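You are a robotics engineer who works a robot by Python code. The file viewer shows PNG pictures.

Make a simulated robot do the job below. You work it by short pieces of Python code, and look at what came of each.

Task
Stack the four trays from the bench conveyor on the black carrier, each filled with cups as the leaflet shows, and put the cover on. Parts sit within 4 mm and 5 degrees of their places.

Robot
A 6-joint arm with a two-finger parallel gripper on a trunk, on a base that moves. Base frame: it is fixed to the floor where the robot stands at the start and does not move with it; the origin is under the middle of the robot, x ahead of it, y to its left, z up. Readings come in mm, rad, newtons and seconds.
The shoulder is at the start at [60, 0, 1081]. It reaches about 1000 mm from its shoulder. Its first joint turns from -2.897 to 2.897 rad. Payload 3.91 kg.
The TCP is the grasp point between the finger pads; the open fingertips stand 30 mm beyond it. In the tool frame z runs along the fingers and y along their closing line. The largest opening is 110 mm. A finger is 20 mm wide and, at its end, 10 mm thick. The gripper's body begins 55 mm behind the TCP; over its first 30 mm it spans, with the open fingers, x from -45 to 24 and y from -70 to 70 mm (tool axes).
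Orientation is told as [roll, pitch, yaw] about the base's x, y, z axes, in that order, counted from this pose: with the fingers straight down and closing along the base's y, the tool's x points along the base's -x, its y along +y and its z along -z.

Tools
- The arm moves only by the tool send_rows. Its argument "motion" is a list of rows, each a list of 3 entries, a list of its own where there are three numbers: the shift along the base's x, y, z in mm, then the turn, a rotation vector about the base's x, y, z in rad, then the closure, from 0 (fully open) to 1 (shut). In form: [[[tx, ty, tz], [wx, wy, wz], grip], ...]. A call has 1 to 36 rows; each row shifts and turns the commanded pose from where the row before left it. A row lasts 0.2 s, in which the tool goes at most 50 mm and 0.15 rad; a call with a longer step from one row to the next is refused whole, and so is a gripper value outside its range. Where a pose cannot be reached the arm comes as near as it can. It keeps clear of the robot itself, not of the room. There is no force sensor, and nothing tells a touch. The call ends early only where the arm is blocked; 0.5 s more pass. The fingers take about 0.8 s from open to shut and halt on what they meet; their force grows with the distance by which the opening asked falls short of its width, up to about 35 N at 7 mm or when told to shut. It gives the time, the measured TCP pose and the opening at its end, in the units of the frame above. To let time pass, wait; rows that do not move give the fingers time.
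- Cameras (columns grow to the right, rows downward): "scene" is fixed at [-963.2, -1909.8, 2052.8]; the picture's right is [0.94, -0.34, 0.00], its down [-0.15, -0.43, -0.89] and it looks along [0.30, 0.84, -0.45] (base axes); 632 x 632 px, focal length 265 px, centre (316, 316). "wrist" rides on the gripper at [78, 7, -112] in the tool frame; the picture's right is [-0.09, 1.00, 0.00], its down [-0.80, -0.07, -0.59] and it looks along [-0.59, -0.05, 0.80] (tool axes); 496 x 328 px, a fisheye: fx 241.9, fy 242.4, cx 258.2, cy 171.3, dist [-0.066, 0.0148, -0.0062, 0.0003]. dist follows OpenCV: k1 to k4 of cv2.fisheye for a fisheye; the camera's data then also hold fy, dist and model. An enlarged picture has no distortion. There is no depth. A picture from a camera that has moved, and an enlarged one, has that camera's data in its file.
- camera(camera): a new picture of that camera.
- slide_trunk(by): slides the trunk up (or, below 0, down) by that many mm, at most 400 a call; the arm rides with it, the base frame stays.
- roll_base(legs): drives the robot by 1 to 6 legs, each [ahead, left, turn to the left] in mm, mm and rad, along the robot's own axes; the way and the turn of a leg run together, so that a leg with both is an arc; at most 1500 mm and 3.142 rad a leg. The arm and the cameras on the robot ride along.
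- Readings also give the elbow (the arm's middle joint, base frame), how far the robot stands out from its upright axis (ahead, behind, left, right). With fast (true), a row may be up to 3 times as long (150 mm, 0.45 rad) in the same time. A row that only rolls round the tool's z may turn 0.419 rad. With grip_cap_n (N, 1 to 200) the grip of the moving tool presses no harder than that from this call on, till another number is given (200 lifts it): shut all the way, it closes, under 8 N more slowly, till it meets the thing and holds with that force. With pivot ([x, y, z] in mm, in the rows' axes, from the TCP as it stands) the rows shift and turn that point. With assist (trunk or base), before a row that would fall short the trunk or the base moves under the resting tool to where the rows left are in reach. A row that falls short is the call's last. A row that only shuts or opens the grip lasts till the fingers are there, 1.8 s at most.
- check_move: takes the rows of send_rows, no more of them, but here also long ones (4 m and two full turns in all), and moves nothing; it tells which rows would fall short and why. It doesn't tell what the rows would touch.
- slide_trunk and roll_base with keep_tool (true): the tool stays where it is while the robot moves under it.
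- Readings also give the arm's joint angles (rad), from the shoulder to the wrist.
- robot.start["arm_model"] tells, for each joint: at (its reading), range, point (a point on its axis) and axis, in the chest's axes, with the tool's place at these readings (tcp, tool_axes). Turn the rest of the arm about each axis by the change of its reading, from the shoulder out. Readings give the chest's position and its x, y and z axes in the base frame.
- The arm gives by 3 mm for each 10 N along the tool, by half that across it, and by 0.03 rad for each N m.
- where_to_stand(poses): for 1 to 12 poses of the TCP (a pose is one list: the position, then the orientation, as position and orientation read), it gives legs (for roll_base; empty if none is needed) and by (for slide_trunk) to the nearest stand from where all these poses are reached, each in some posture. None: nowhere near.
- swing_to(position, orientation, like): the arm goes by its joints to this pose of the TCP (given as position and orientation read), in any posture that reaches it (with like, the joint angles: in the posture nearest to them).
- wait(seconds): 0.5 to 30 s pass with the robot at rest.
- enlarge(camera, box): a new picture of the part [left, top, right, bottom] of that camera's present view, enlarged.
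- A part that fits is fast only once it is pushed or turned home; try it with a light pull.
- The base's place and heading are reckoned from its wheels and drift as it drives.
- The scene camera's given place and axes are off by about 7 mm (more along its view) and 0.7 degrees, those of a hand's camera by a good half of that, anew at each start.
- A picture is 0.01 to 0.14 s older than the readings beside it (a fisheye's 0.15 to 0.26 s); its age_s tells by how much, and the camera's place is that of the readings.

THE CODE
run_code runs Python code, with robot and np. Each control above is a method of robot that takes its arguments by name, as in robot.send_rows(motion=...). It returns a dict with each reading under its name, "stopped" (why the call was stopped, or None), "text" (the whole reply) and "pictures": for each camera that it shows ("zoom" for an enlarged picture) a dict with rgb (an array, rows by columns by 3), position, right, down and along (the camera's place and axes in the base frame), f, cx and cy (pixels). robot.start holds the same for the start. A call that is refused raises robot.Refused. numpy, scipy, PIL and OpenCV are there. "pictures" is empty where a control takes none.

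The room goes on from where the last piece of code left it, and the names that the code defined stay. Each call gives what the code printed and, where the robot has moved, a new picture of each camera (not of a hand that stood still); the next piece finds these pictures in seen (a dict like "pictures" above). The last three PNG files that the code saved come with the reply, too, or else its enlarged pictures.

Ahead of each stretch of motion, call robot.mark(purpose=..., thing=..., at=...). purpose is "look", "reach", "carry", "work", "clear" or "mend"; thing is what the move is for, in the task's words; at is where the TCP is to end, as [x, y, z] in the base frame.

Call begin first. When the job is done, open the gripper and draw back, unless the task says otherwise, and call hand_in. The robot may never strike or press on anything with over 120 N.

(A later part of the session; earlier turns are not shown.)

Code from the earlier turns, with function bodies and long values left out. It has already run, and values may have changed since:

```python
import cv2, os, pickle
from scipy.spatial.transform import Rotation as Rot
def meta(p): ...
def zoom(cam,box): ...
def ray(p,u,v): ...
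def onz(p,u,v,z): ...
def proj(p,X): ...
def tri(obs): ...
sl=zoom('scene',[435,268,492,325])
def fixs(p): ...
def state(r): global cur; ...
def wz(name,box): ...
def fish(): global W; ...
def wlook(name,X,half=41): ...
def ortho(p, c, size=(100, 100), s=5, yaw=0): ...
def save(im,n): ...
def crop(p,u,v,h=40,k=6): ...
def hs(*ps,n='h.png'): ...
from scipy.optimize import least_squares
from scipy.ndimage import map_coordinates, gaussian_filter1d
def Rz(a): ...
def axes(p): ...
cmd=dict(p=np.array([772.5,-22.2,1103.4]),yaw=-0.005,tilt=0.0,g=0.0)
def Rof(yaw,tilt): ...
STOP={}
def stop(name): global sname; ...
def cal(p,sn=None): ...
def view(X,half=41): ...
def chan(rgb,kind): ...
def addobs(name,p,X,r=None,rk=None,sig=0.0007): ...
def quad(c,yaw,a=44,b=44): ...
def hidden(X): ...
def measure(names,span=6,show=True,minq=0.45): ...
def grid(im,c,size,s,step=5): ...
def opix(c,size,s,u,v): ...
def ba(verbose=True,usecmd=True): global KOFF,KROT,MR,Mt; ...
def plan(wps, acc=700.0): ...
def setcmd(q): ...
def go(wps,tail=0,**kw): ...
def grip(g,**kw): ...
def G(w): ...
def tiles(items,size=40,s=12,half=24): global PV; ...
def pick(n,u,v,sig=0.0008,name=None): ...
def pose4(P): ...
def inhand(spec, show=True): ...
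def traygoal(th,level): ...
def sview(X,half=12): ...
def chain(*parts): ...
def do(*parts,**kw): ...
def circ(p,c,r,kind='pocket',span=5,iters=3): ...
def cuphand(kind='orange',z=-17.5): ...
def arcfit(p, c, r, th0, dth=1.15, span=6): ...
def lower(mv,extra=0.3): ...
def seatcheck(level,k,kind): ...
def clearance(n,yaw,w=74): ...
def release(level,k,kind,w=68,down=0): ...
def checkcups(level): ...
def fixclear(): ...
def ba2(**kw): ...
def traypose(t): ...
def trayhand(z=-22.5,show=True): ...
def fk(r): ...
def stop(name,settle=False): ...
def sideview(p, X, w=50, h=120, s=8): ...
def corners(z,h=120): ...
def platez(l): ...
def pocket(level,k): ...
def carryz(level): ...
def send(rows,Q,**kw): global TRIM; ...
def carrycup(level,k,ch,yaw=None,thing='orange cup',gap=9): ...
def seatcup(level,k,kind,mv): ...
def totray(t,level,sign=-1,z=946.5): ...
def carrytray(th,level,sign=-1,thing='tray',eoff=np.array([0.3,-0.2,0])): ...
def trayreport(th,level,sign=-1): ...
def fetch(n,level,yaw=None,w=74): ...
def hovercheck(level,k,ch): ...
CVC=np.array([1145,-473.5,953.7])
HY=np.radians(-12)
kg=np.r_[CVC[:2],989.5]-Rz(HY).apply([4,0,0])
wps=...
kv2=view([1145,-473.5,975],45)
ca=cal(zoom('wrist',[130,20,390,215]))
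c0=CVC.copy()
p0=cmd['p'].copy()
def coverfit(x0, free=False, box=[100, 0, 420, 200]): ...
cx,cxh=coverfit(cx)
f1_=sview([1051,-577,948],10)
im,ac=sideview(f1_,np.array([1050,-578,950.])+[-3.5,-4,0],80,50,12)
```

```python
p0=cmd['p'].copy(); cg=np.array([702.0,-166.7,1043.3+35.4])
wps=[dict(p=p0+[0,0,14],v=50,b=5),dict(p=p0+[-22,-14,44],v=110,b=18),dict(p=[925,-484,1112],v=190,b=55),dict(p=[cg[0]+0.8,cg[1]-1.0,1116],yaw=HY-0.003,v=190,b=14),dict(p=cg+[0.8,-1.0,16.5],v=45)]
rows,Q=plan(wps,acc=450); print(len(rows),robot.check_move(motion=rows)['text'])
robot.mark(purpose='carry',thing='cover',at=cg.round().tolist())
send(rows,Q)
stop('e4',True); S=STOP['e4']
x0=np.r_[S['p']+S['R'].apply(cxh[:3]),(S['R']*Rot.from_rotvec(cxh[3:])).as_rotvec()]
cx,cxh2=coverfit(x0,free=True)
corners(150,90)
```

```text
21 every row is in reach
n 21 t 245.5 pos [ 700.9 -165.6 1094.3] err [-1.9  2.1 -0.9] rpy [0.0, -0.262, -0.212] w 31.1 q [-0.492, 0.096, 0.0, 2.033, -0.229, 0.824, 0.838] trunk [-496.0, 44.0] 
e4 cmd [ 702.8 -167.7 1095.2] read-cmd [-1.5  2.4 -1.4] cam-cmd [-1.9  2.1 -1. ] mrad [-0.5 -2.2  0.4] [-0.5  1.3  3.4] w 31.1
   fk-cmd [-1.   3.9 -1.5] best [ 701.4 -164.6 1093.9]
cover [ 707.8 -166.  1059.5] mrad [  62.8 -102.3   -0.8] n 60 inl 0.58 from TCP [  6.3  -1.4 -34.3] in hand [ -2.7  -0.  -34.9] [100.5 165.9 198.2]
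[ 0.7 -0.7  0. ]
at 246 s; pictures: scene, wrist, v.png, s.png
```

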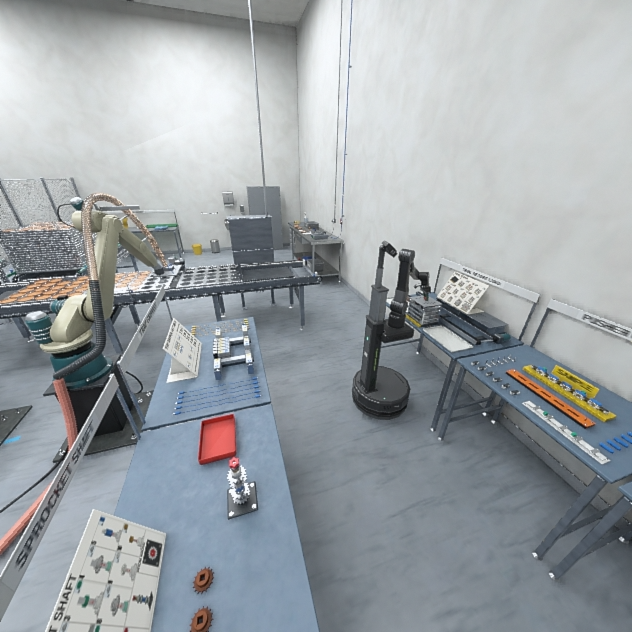

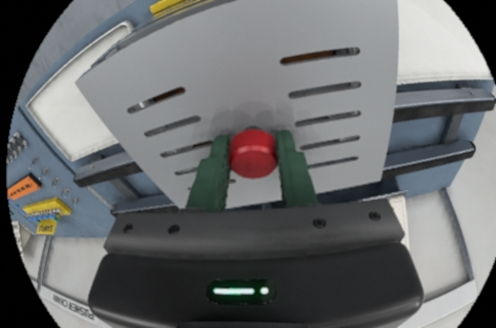

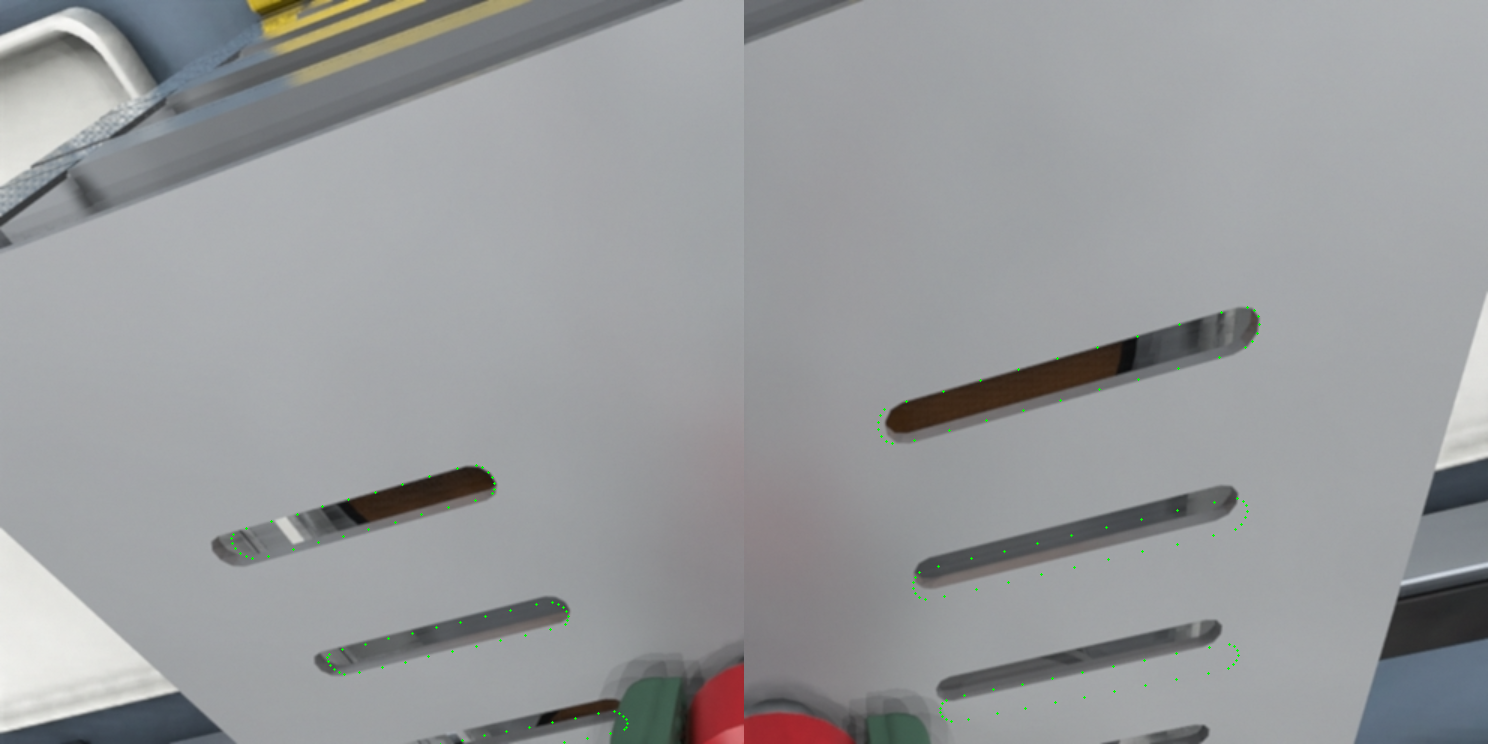

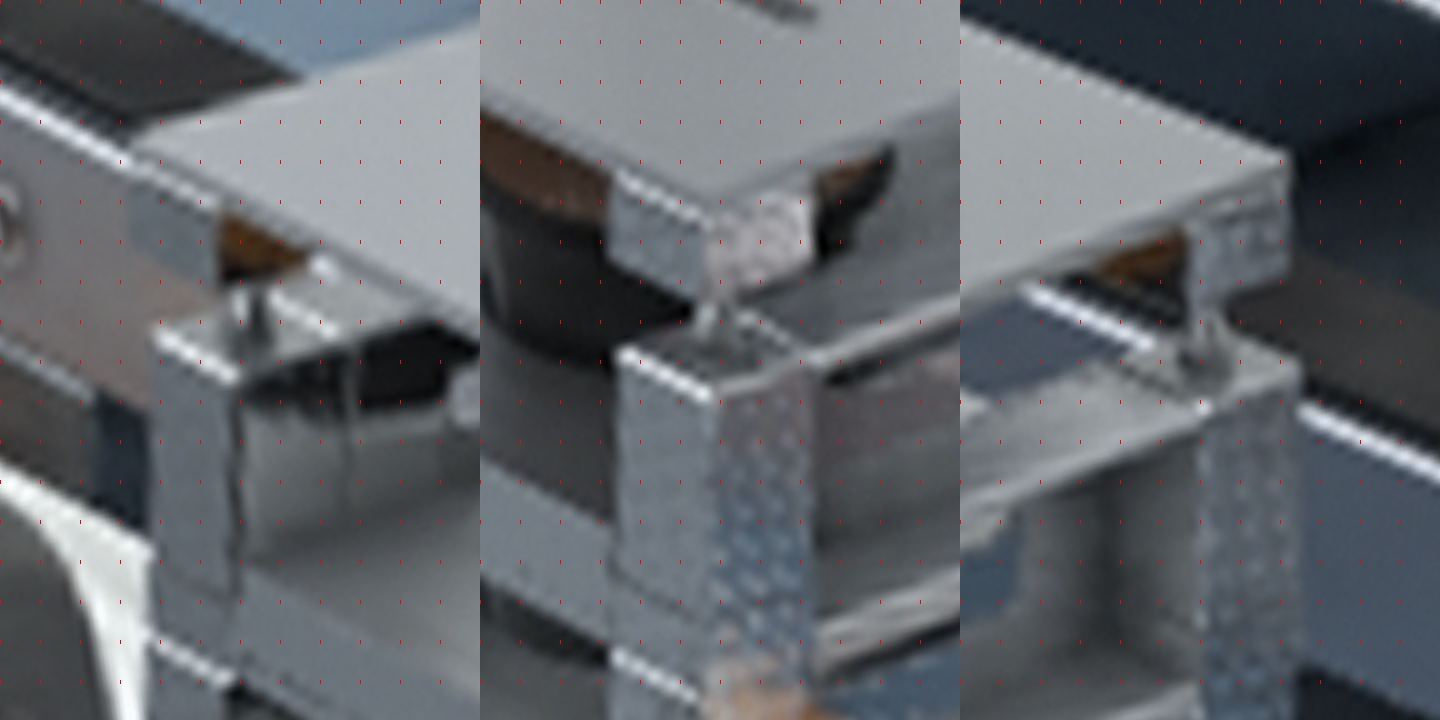

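```python
def coverfit2(x0,tiltsd=0.02):
    boxes=[[112,40,232,160],[258,20,378,140],[68,40,168,140],[330,30,430,190],[150,0,260,70]]
    ps=[cal(zoom('wrist',b)) for b in boxes]
    pts=[];nr=[];outer=[]
    for sy in(-1,1):
        for ix in(-2,-1,0,1):
            for t in np.linspace(-20,20,9):
                pts.append([ix*25.05-2.65,sy*54.8+t,0]); nr.append([-1,0,0]); outer.append(0)
            for e in(-1,1):
                for a in np.linspace(-1.1,0.5,7): n=np.array([np.sin(a),e*np.cos(a),0]); pts.append(np.array([ix*25.05,sy*54.8+e*21.9,0])+2.65*n); nr.append(n); outer.append(0)
        for t in np.linspace(-85,85,25): pts.append([t,sy*107.4,0]); nr.append([0,sy,0]); outer.append(1)
    pts,nr,outer=np.array(pts),np.array(nr,float),np.array(outer); x=np.array(x0,float)
    for span in(2.5,1.5,0.8,0.6):
        R=Rot.from_rotvec(x[3:]); tt=np.arange(-span,span,0.04); obs=[]
        for p in ps:
            f=p['rgb'].astype(float); I=f.mean(2); Gn=np.minimum(f[...,1]-f[...,0],f[...,1]-f[...,2]+5)
            for P,n,o_ in zip(pts,nr,outer):
                uv=proj(p,x[:3]+R.apply(P+np.outer(tt,n)))
                if uv.min()<2 or uv.max()>493 or map_coordinates(Gn,uv.T[::-1],order=1).max()>14: continue
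                g=gaussian_filter1d(map_coordinates(I,uv.T[::-1],order=1),4,order=1); g=abs(g) if o_ else g; k=g.argmax()
                if g[k]>0.35 and 1<k<len(tt)-2: obs.append((P,n,*ray(p,*uv[k])))
        P,N,O,D=[np.array(a) for a in zip(*obs)]
        def res(y):
            Ri=Rot.from_rotvec(y[3:]).inv(); o=Ri.apply(O-y[:3]); d=Ri.apply(D); H=o-d*(o[:,2]/d[:,2])[:,None]
            return np.r_[((H-P)*N).sum(1)/0.2,np.repeat(y[3:5],4)/(2*tiltsd)]
        s=least_squares(res,x,loss='soft_l1' if span>1 else 'cauchy',x_scale=[1,1,1,.01,.01,.01]); x=s.x
    r=res(x)[:-8]; S=STOP[sname]; xh=np.r_[S['R'].inv().apply(x[:3]-S['p']),(S['R'].inv()*Rot.from_rotvec(x[3:])).as_rotvec()]
    print('cover',x[:3],'mrad',1e3*x[3:],'n',len(r),'inl %.2f'%(abs(r)<2).mean(),'from TCP',x[:3]-S['p'],'in hand',xh[:3],1e3*xh[3:])
    ims=[]
    for p in ps:
        im=p['rgb'].copy()
        for a in proj(p,x[:3]+Rot.from_rotvec(x[3:]).apply(pts)):
            if abs(a).max()<2000: cv2.circle(im,(int(round(a[0])),int(round(a[1]))),1,(0,255,0),-1)
        ims.append(im)
    hs(*ims,n='v.png'); return x,xh
x1=x0.copy(); x1[2]-=2
cx,cxh2=coverfit2(x1)
```

```text
cover [ 707.3 -165.9 1055.2] mrad [  1.1   4.2 -25.5] n 282 inl 1.00 from TCP [  5.9  -1.3 -38.7] in hand [ -4.2  -0.  -38.9] [ 25.3 265.8 183.9]
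at 246 s; pictures: v.png
```

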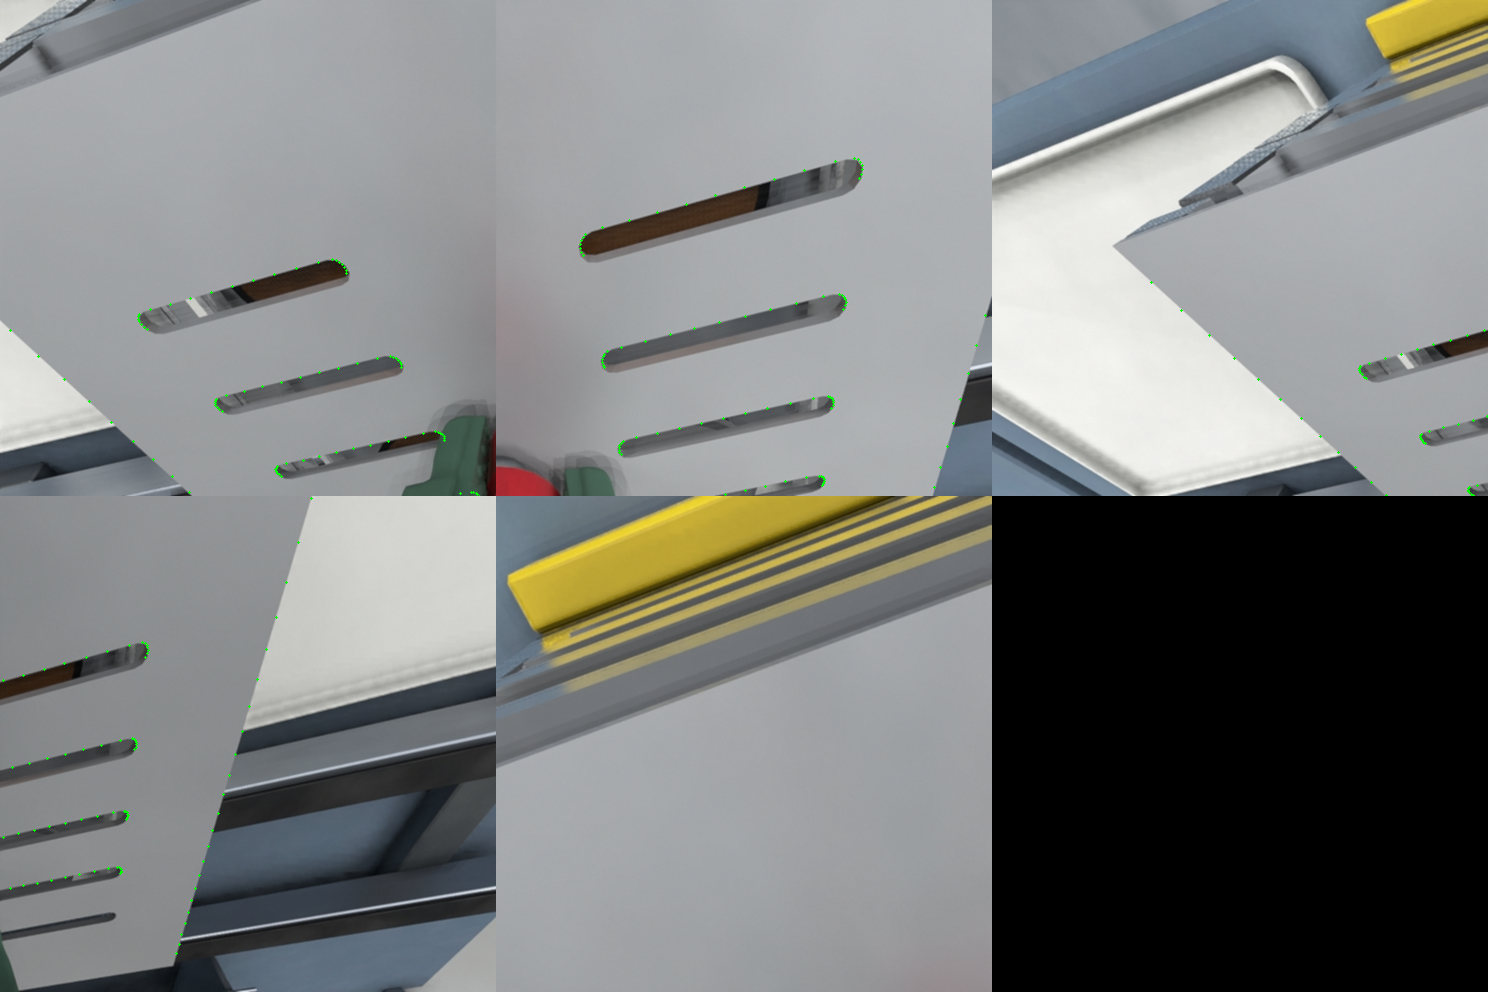

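```python
go([dict(p=cmd['p']+[0.6,-1.6,-2.0],yaw=cmd['yaw']-0.010,v=20)])
stop('e5',True); S=STOP['e5']
x0=np.r_[S['p']+S['R'].apply(cxh2[:3]),(S['R']*Rot.from_rotvec(cxh2[3:])).as_rotvec()]
cx,cxh3=coverfit2(x0)
corners(150,90)
```

```text
n 1 t 247.1 pos [ 702.  -167.1 1092.3] err [-1.4  2.2 -0.9] rpy [0.0, -0.262, -0.22] w 31.1 q [-0.48, 0.103, 0.0, 2.035, -0.229, 0.817, 0.836] trunk [-496.0, 44.0] 
e5 cmd [ 703.4 -169.3 1093.2] read-cmd [-1.5  2.3 -0.8] cam-cmd [-1.3  2.3 -1. ] mrad [-1.9  0.2  0.9] [0.2 2.5 4.6] w 31.1
   fk-cmd [-0.8  1.9 -1.5] best [ 702.3 -167.2 1092. ]
cover [ 708.1 -168.6 1053.3] mrad [  0.8   6.1 -34.6] n 282 inl 1.00 from TCP [  5.8  -1.4 -38.7] in hand [ -4.2  -0.  -38.9] [ 25.3 266.  183.9]
[ 0.7 -0.7  0. ]
at 248 s; pictures: scene, wrist, v.png, s.png
```

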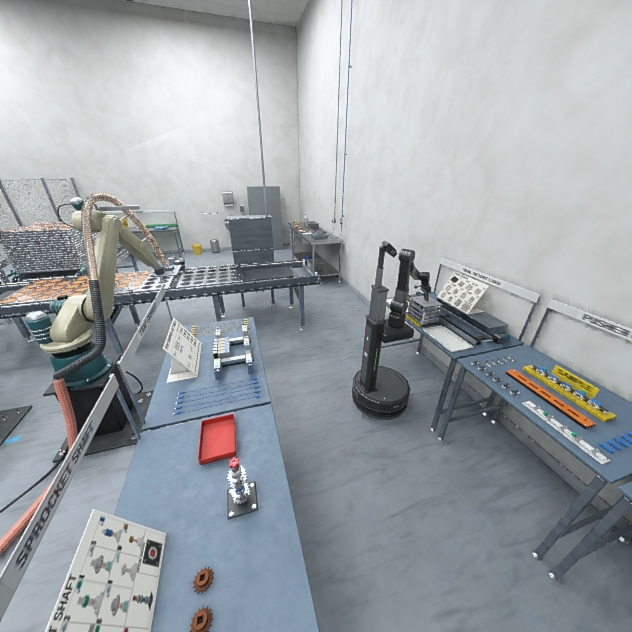

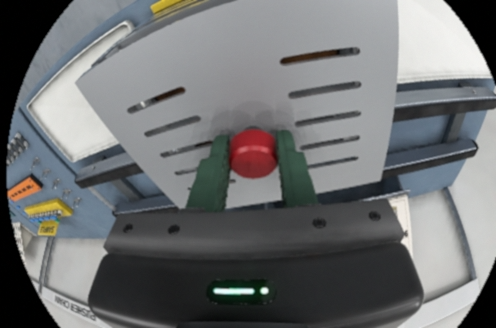

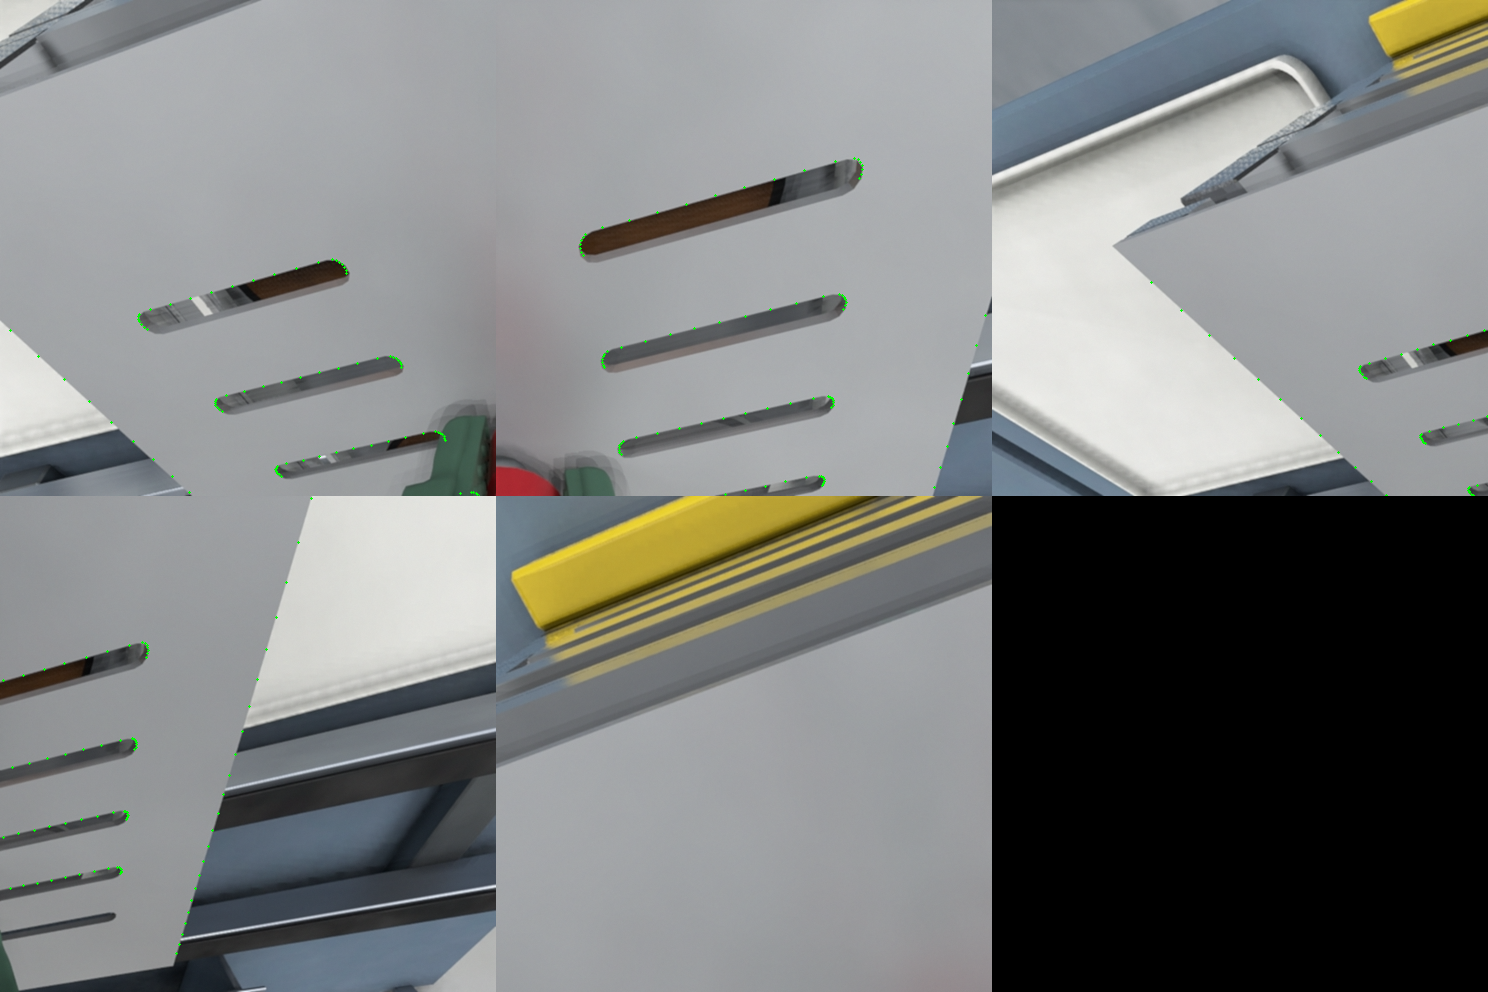

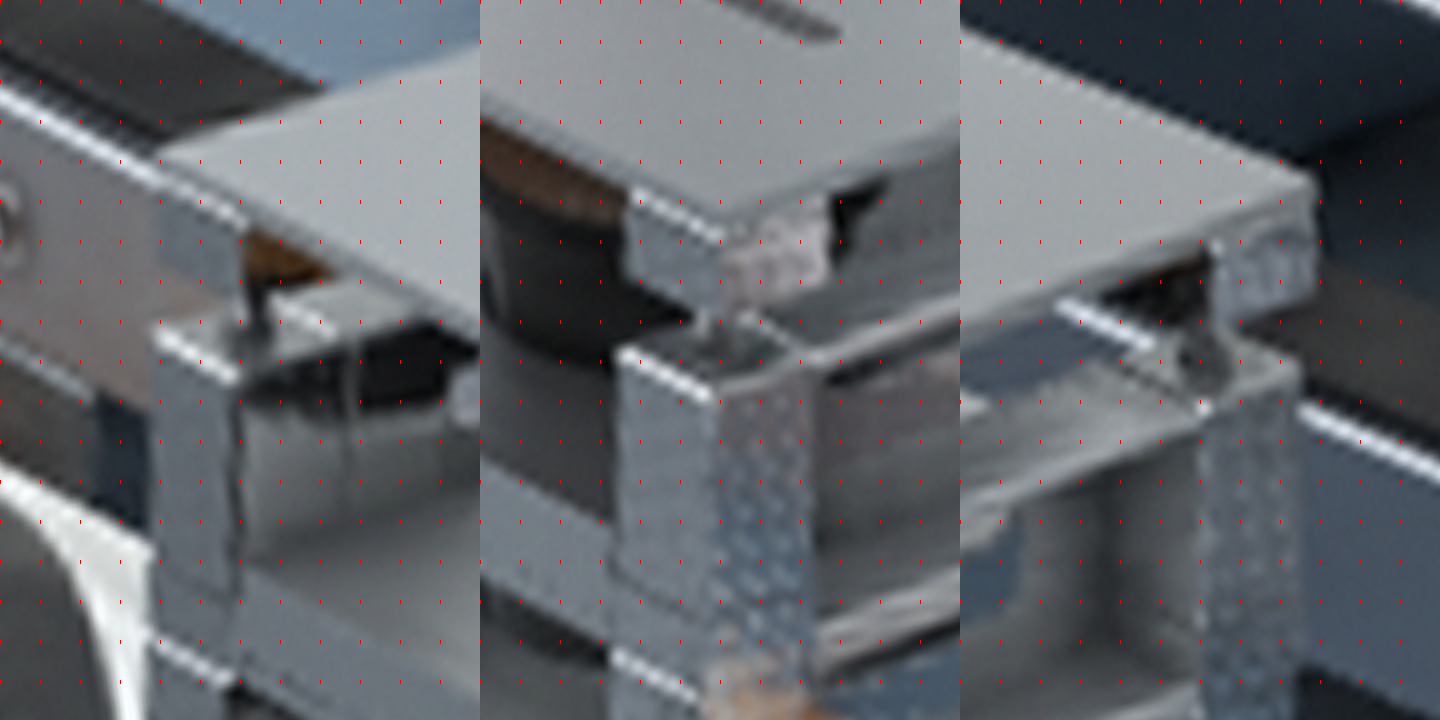

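```python
p0=cmd['p'].copy()
go([dict(p=p0+[-0.5,0.9,-2.0],v=18,b=1),dict(p=p0+[-0.5,0.9,-11.4],v=22)])
stop('e6',True); S=STOP['e6']
x0=np.r_[S['p']+S['R'].apply(cxh3[:3]),(S['R']*Rot.from_rotvec(cxh3[3:])).as_rotvec()]
cx,cxh4=coverfit2(x0)
corners(150,90)
```

```text
n 3 t 248.4 pos [ 701.6 -166.2 1083. ] err [-1.3  2.2  1.2] rpy [0.0, -0.264, -0.221] w 31.1 q [-0.485, 0.12, 0.0, 2.053, -0.239, 0.782, 0.855] trunk [-496.0, 44.0] 
e6 cmd [ 702.9 -168.4 1081.8] read-cmd [-1.6  2.3  1.2] cam-cmd [-1.2  1.9  1.3] mrad [-1.2 -1.   1.2] [0.2 0.3 2.5] w 31.1
   fk-cmd [-0.5  2.5  0.7] best [ 701.9 -166.1 1082.8]
cover [ 707.8 -167.5 1044.1] mrad [  2.    5.  -34.5] n 282 inl 1.00 from TCP [  5.9  -1.3 -38.7] in hand [ -4.2  -0.  -38.9] [ 26.3 266.6 184.8]
[ 0.7 -0.7  0. ]
at 249 s; pictures: scene, wrist, v.png, s.png
```

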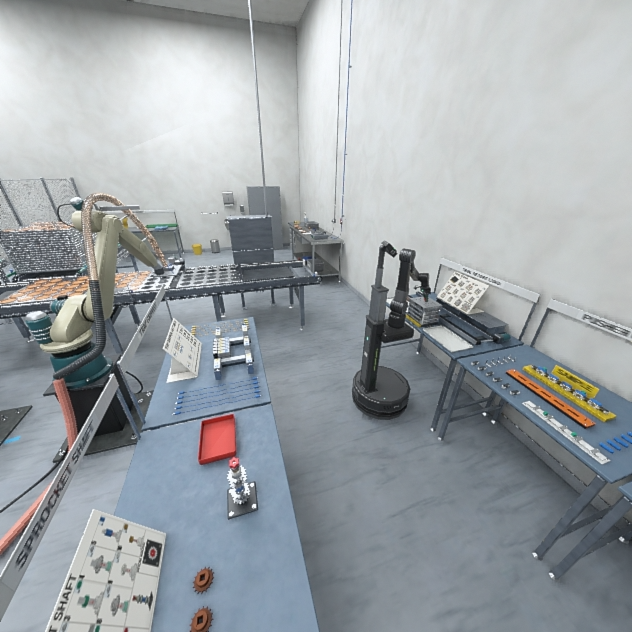

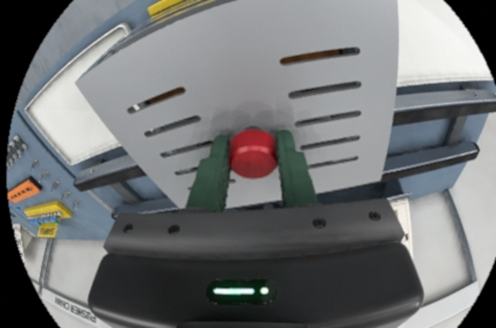

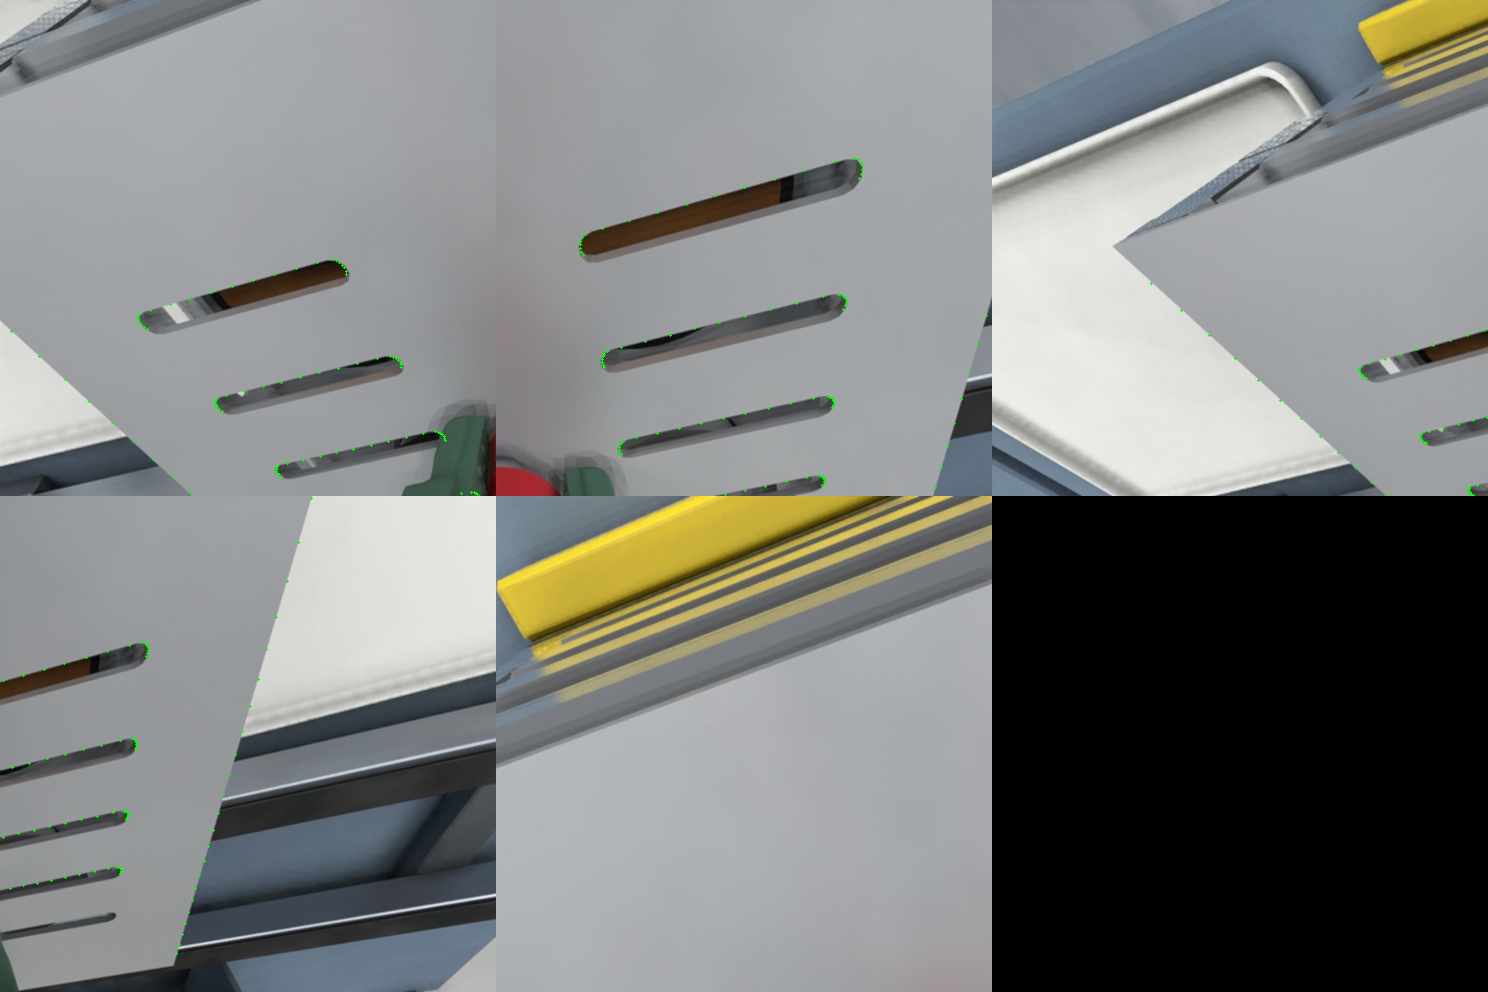

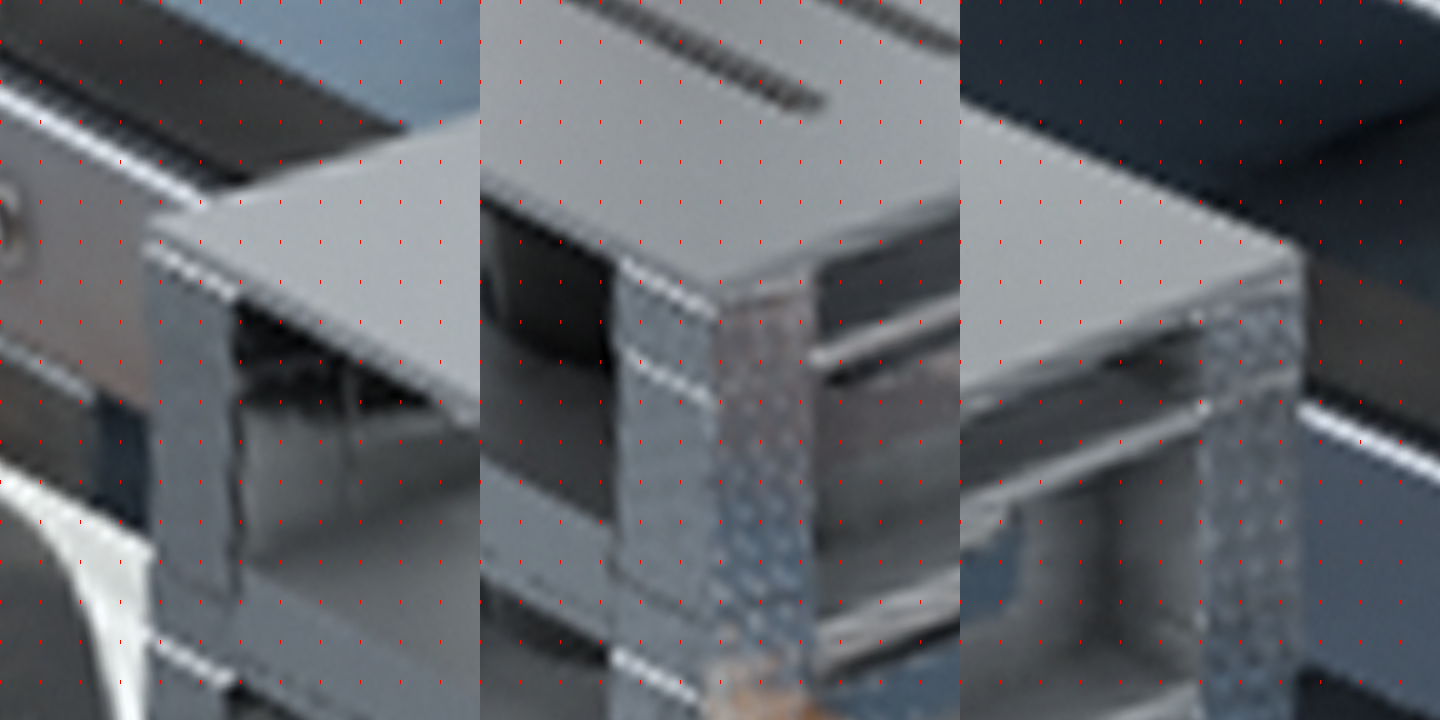

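```python
robot.mark(purpose='clear',thing='cover',at=[660,-162,1215])
p0=cmd['p'].copy()
do(G(62),[dict(p=p0+[-4,0,45],g=G(90),v=130,b=20),dict(p=[660,-162,1215],g=0.0,v=180)])
stop('z9',True)
corners(85,200)
top=cal(zoom('wrist',[140,0,400,200])); c0=np.array([707.8,-167.6,1044])
save(grid(ortho(top,c0,(240,270),3.5),c0,(240,270),3.5,50),'o.png')
save(zoom('scene',[385,275,505,375])['rgb'],'f.png')
```

```text
n 7 t 251.5 pos [ 657.7 -161.1 1212.5] err [-2.3  0.9 -2.5] rpy [0.007, -0.26, -0.222] w 110.2 q [-0.586, -0.15, 0.0, 1.862, -0.19, 1.25, 0.846] trunk [-496.0, 44.0] 
z9 cmd [ 660. -162. 1215.] read-cmd [-2.3  0.9 -2.6] cam-cmd [-1.7 -0.1 -1.6] mrad [7.  0.3 2.2] [7.6 0.9 3.8] w 110.2
   fk-cmd [-1.1  1.6 -3.4] best [ 658.5 -161.  1212.2]
[ 0.7 -0.7  0. ]
at 252 s; pictures: scene, wrist, s.png, o.png, f.png
```

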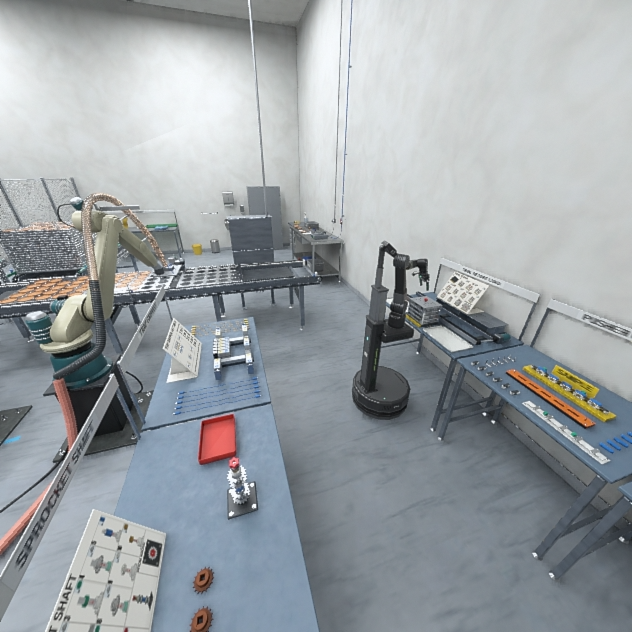

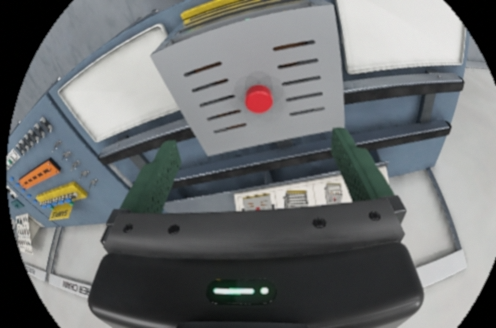

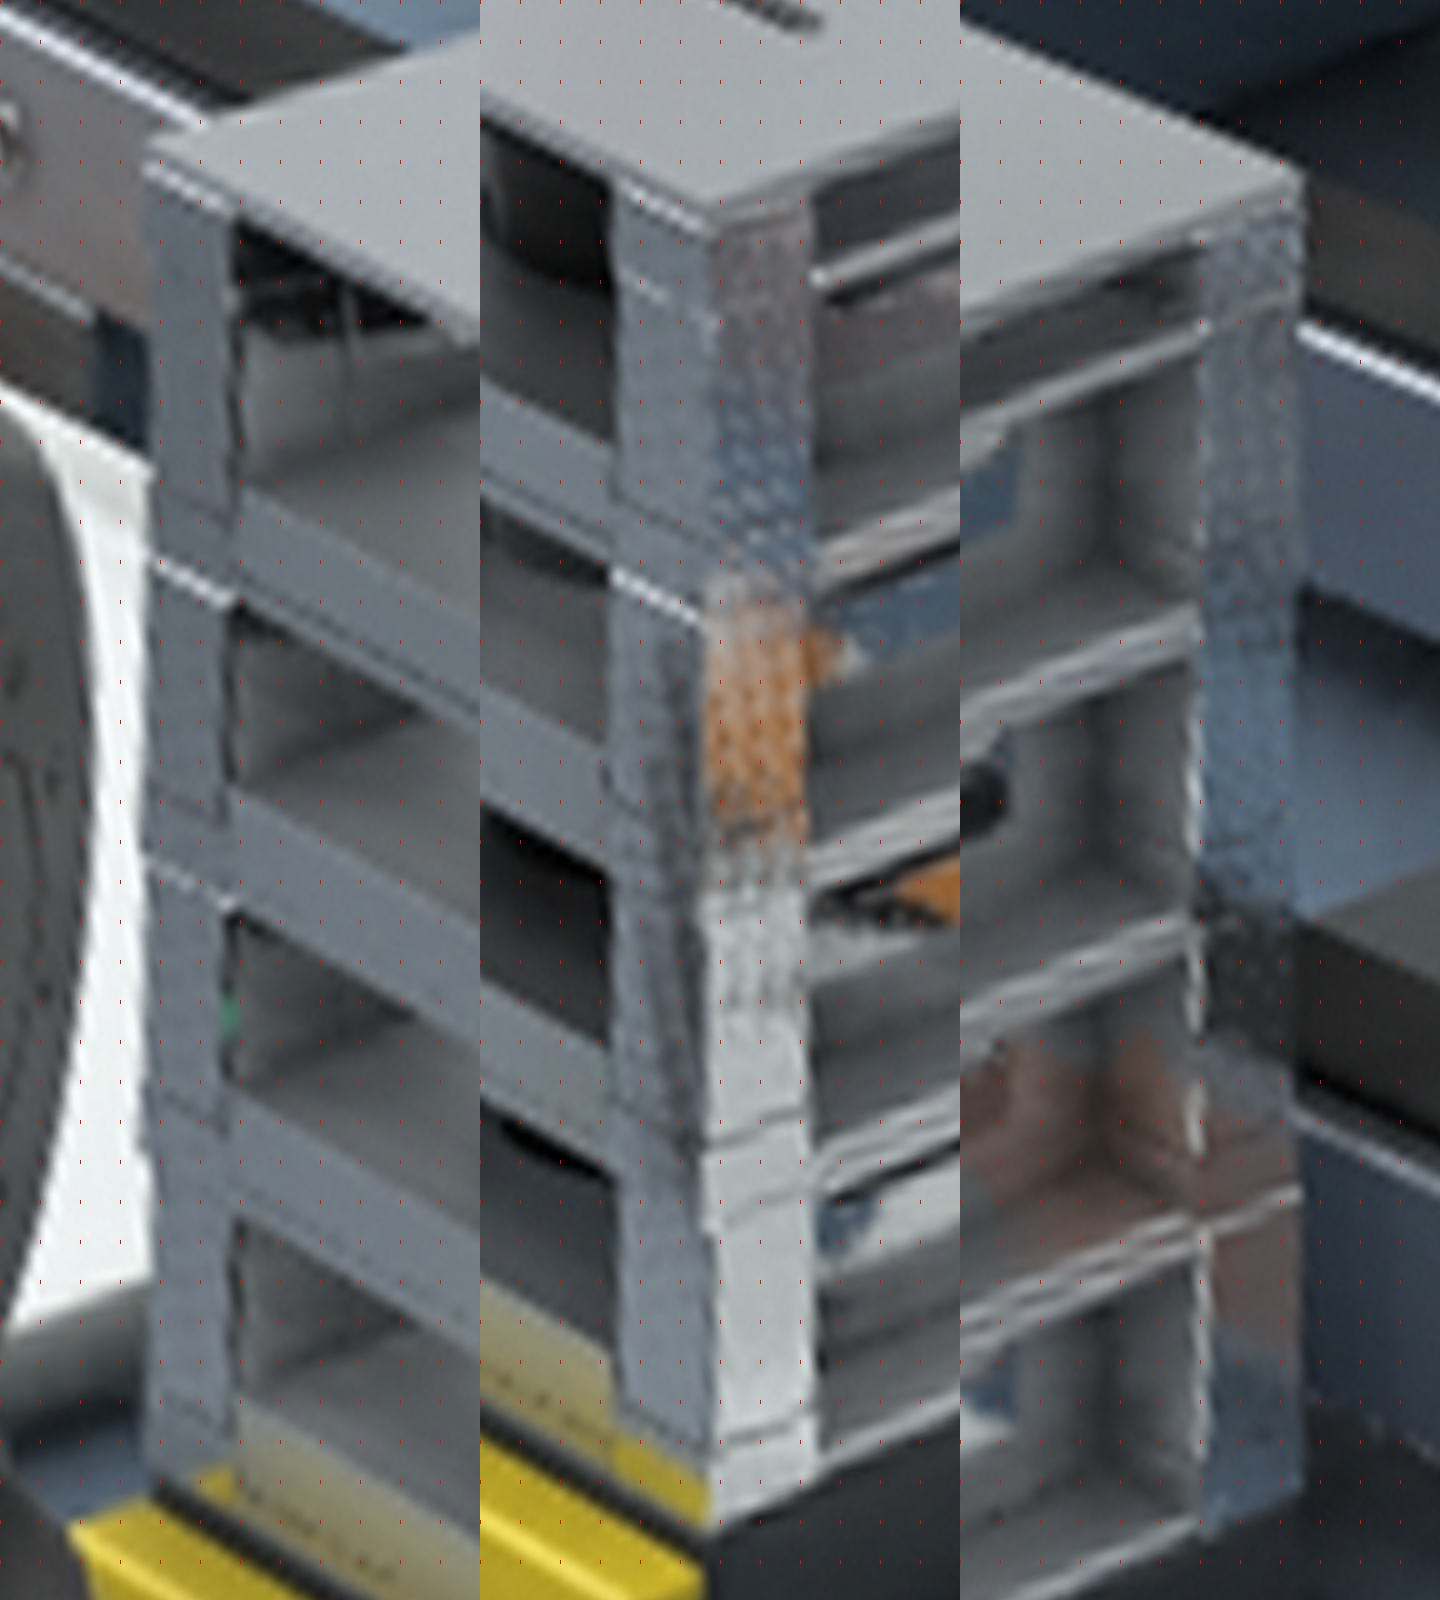

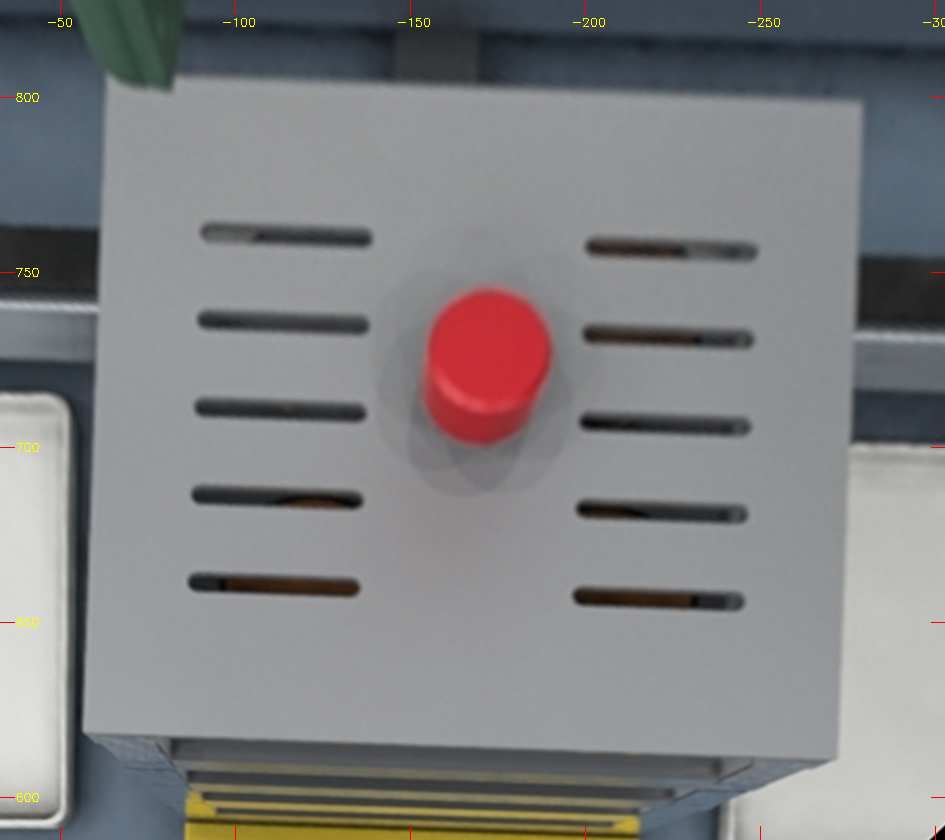

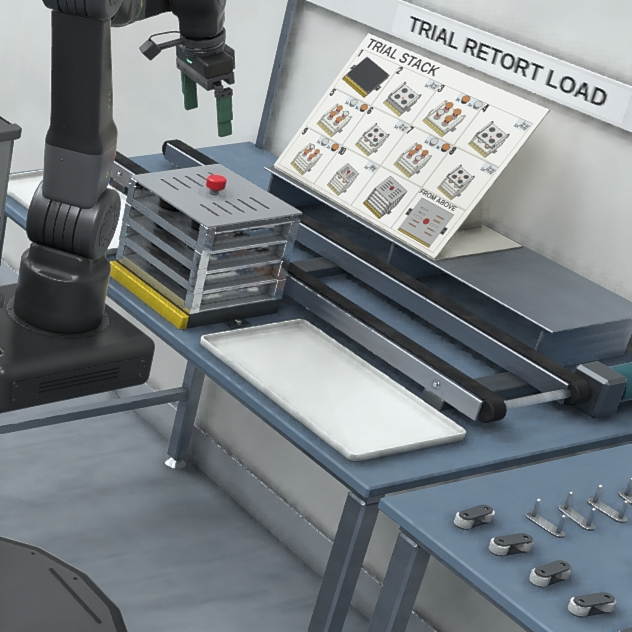

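```python
n=zoom('scene',[435,268,492,325])
a=cv2.cvtColor(sl['rgb'],cv2.COLOR_RGB2GRAY).astype(np.float32);b=cv2.cvtColor(n['rgb'],cv2.COLOR_RGB2GRAY).astype(np.float32)
for nm,(y0,y1,x0_,x1_) in dict(left=(70,300,100,330),right=(200,480,290,520)).items(): print(nm,cv2.phaseCorrelate(a[y0:y1,x0_:x1_],b[y0:y1,x0_:x1_]))
save(np.hstack([sl['rgb'],n['rgb']]),'l.png')
```

```text
left ((0.009488218101907364, 0.008469444251076652), 1.0052695899539523)
right ((-0.002775914651707012, -0.01310685319606364), 1.008033393047474)
at 252 s; pictures: l.png
```

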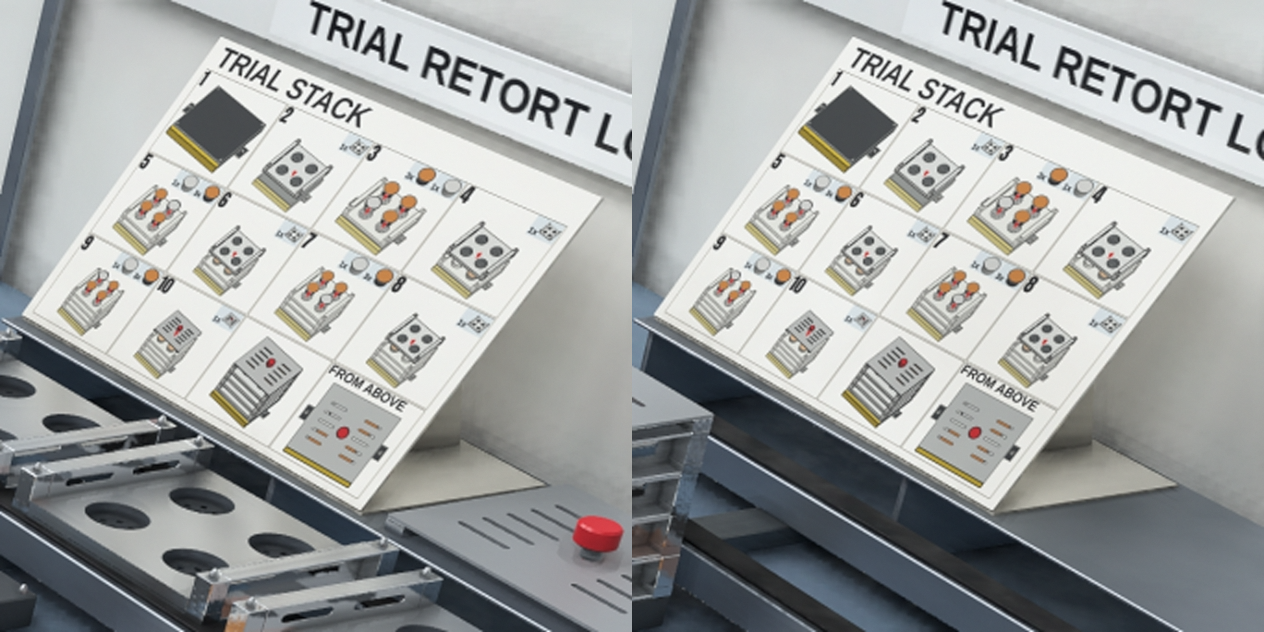

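Request:
hand_in()

```text
Handed in.
```

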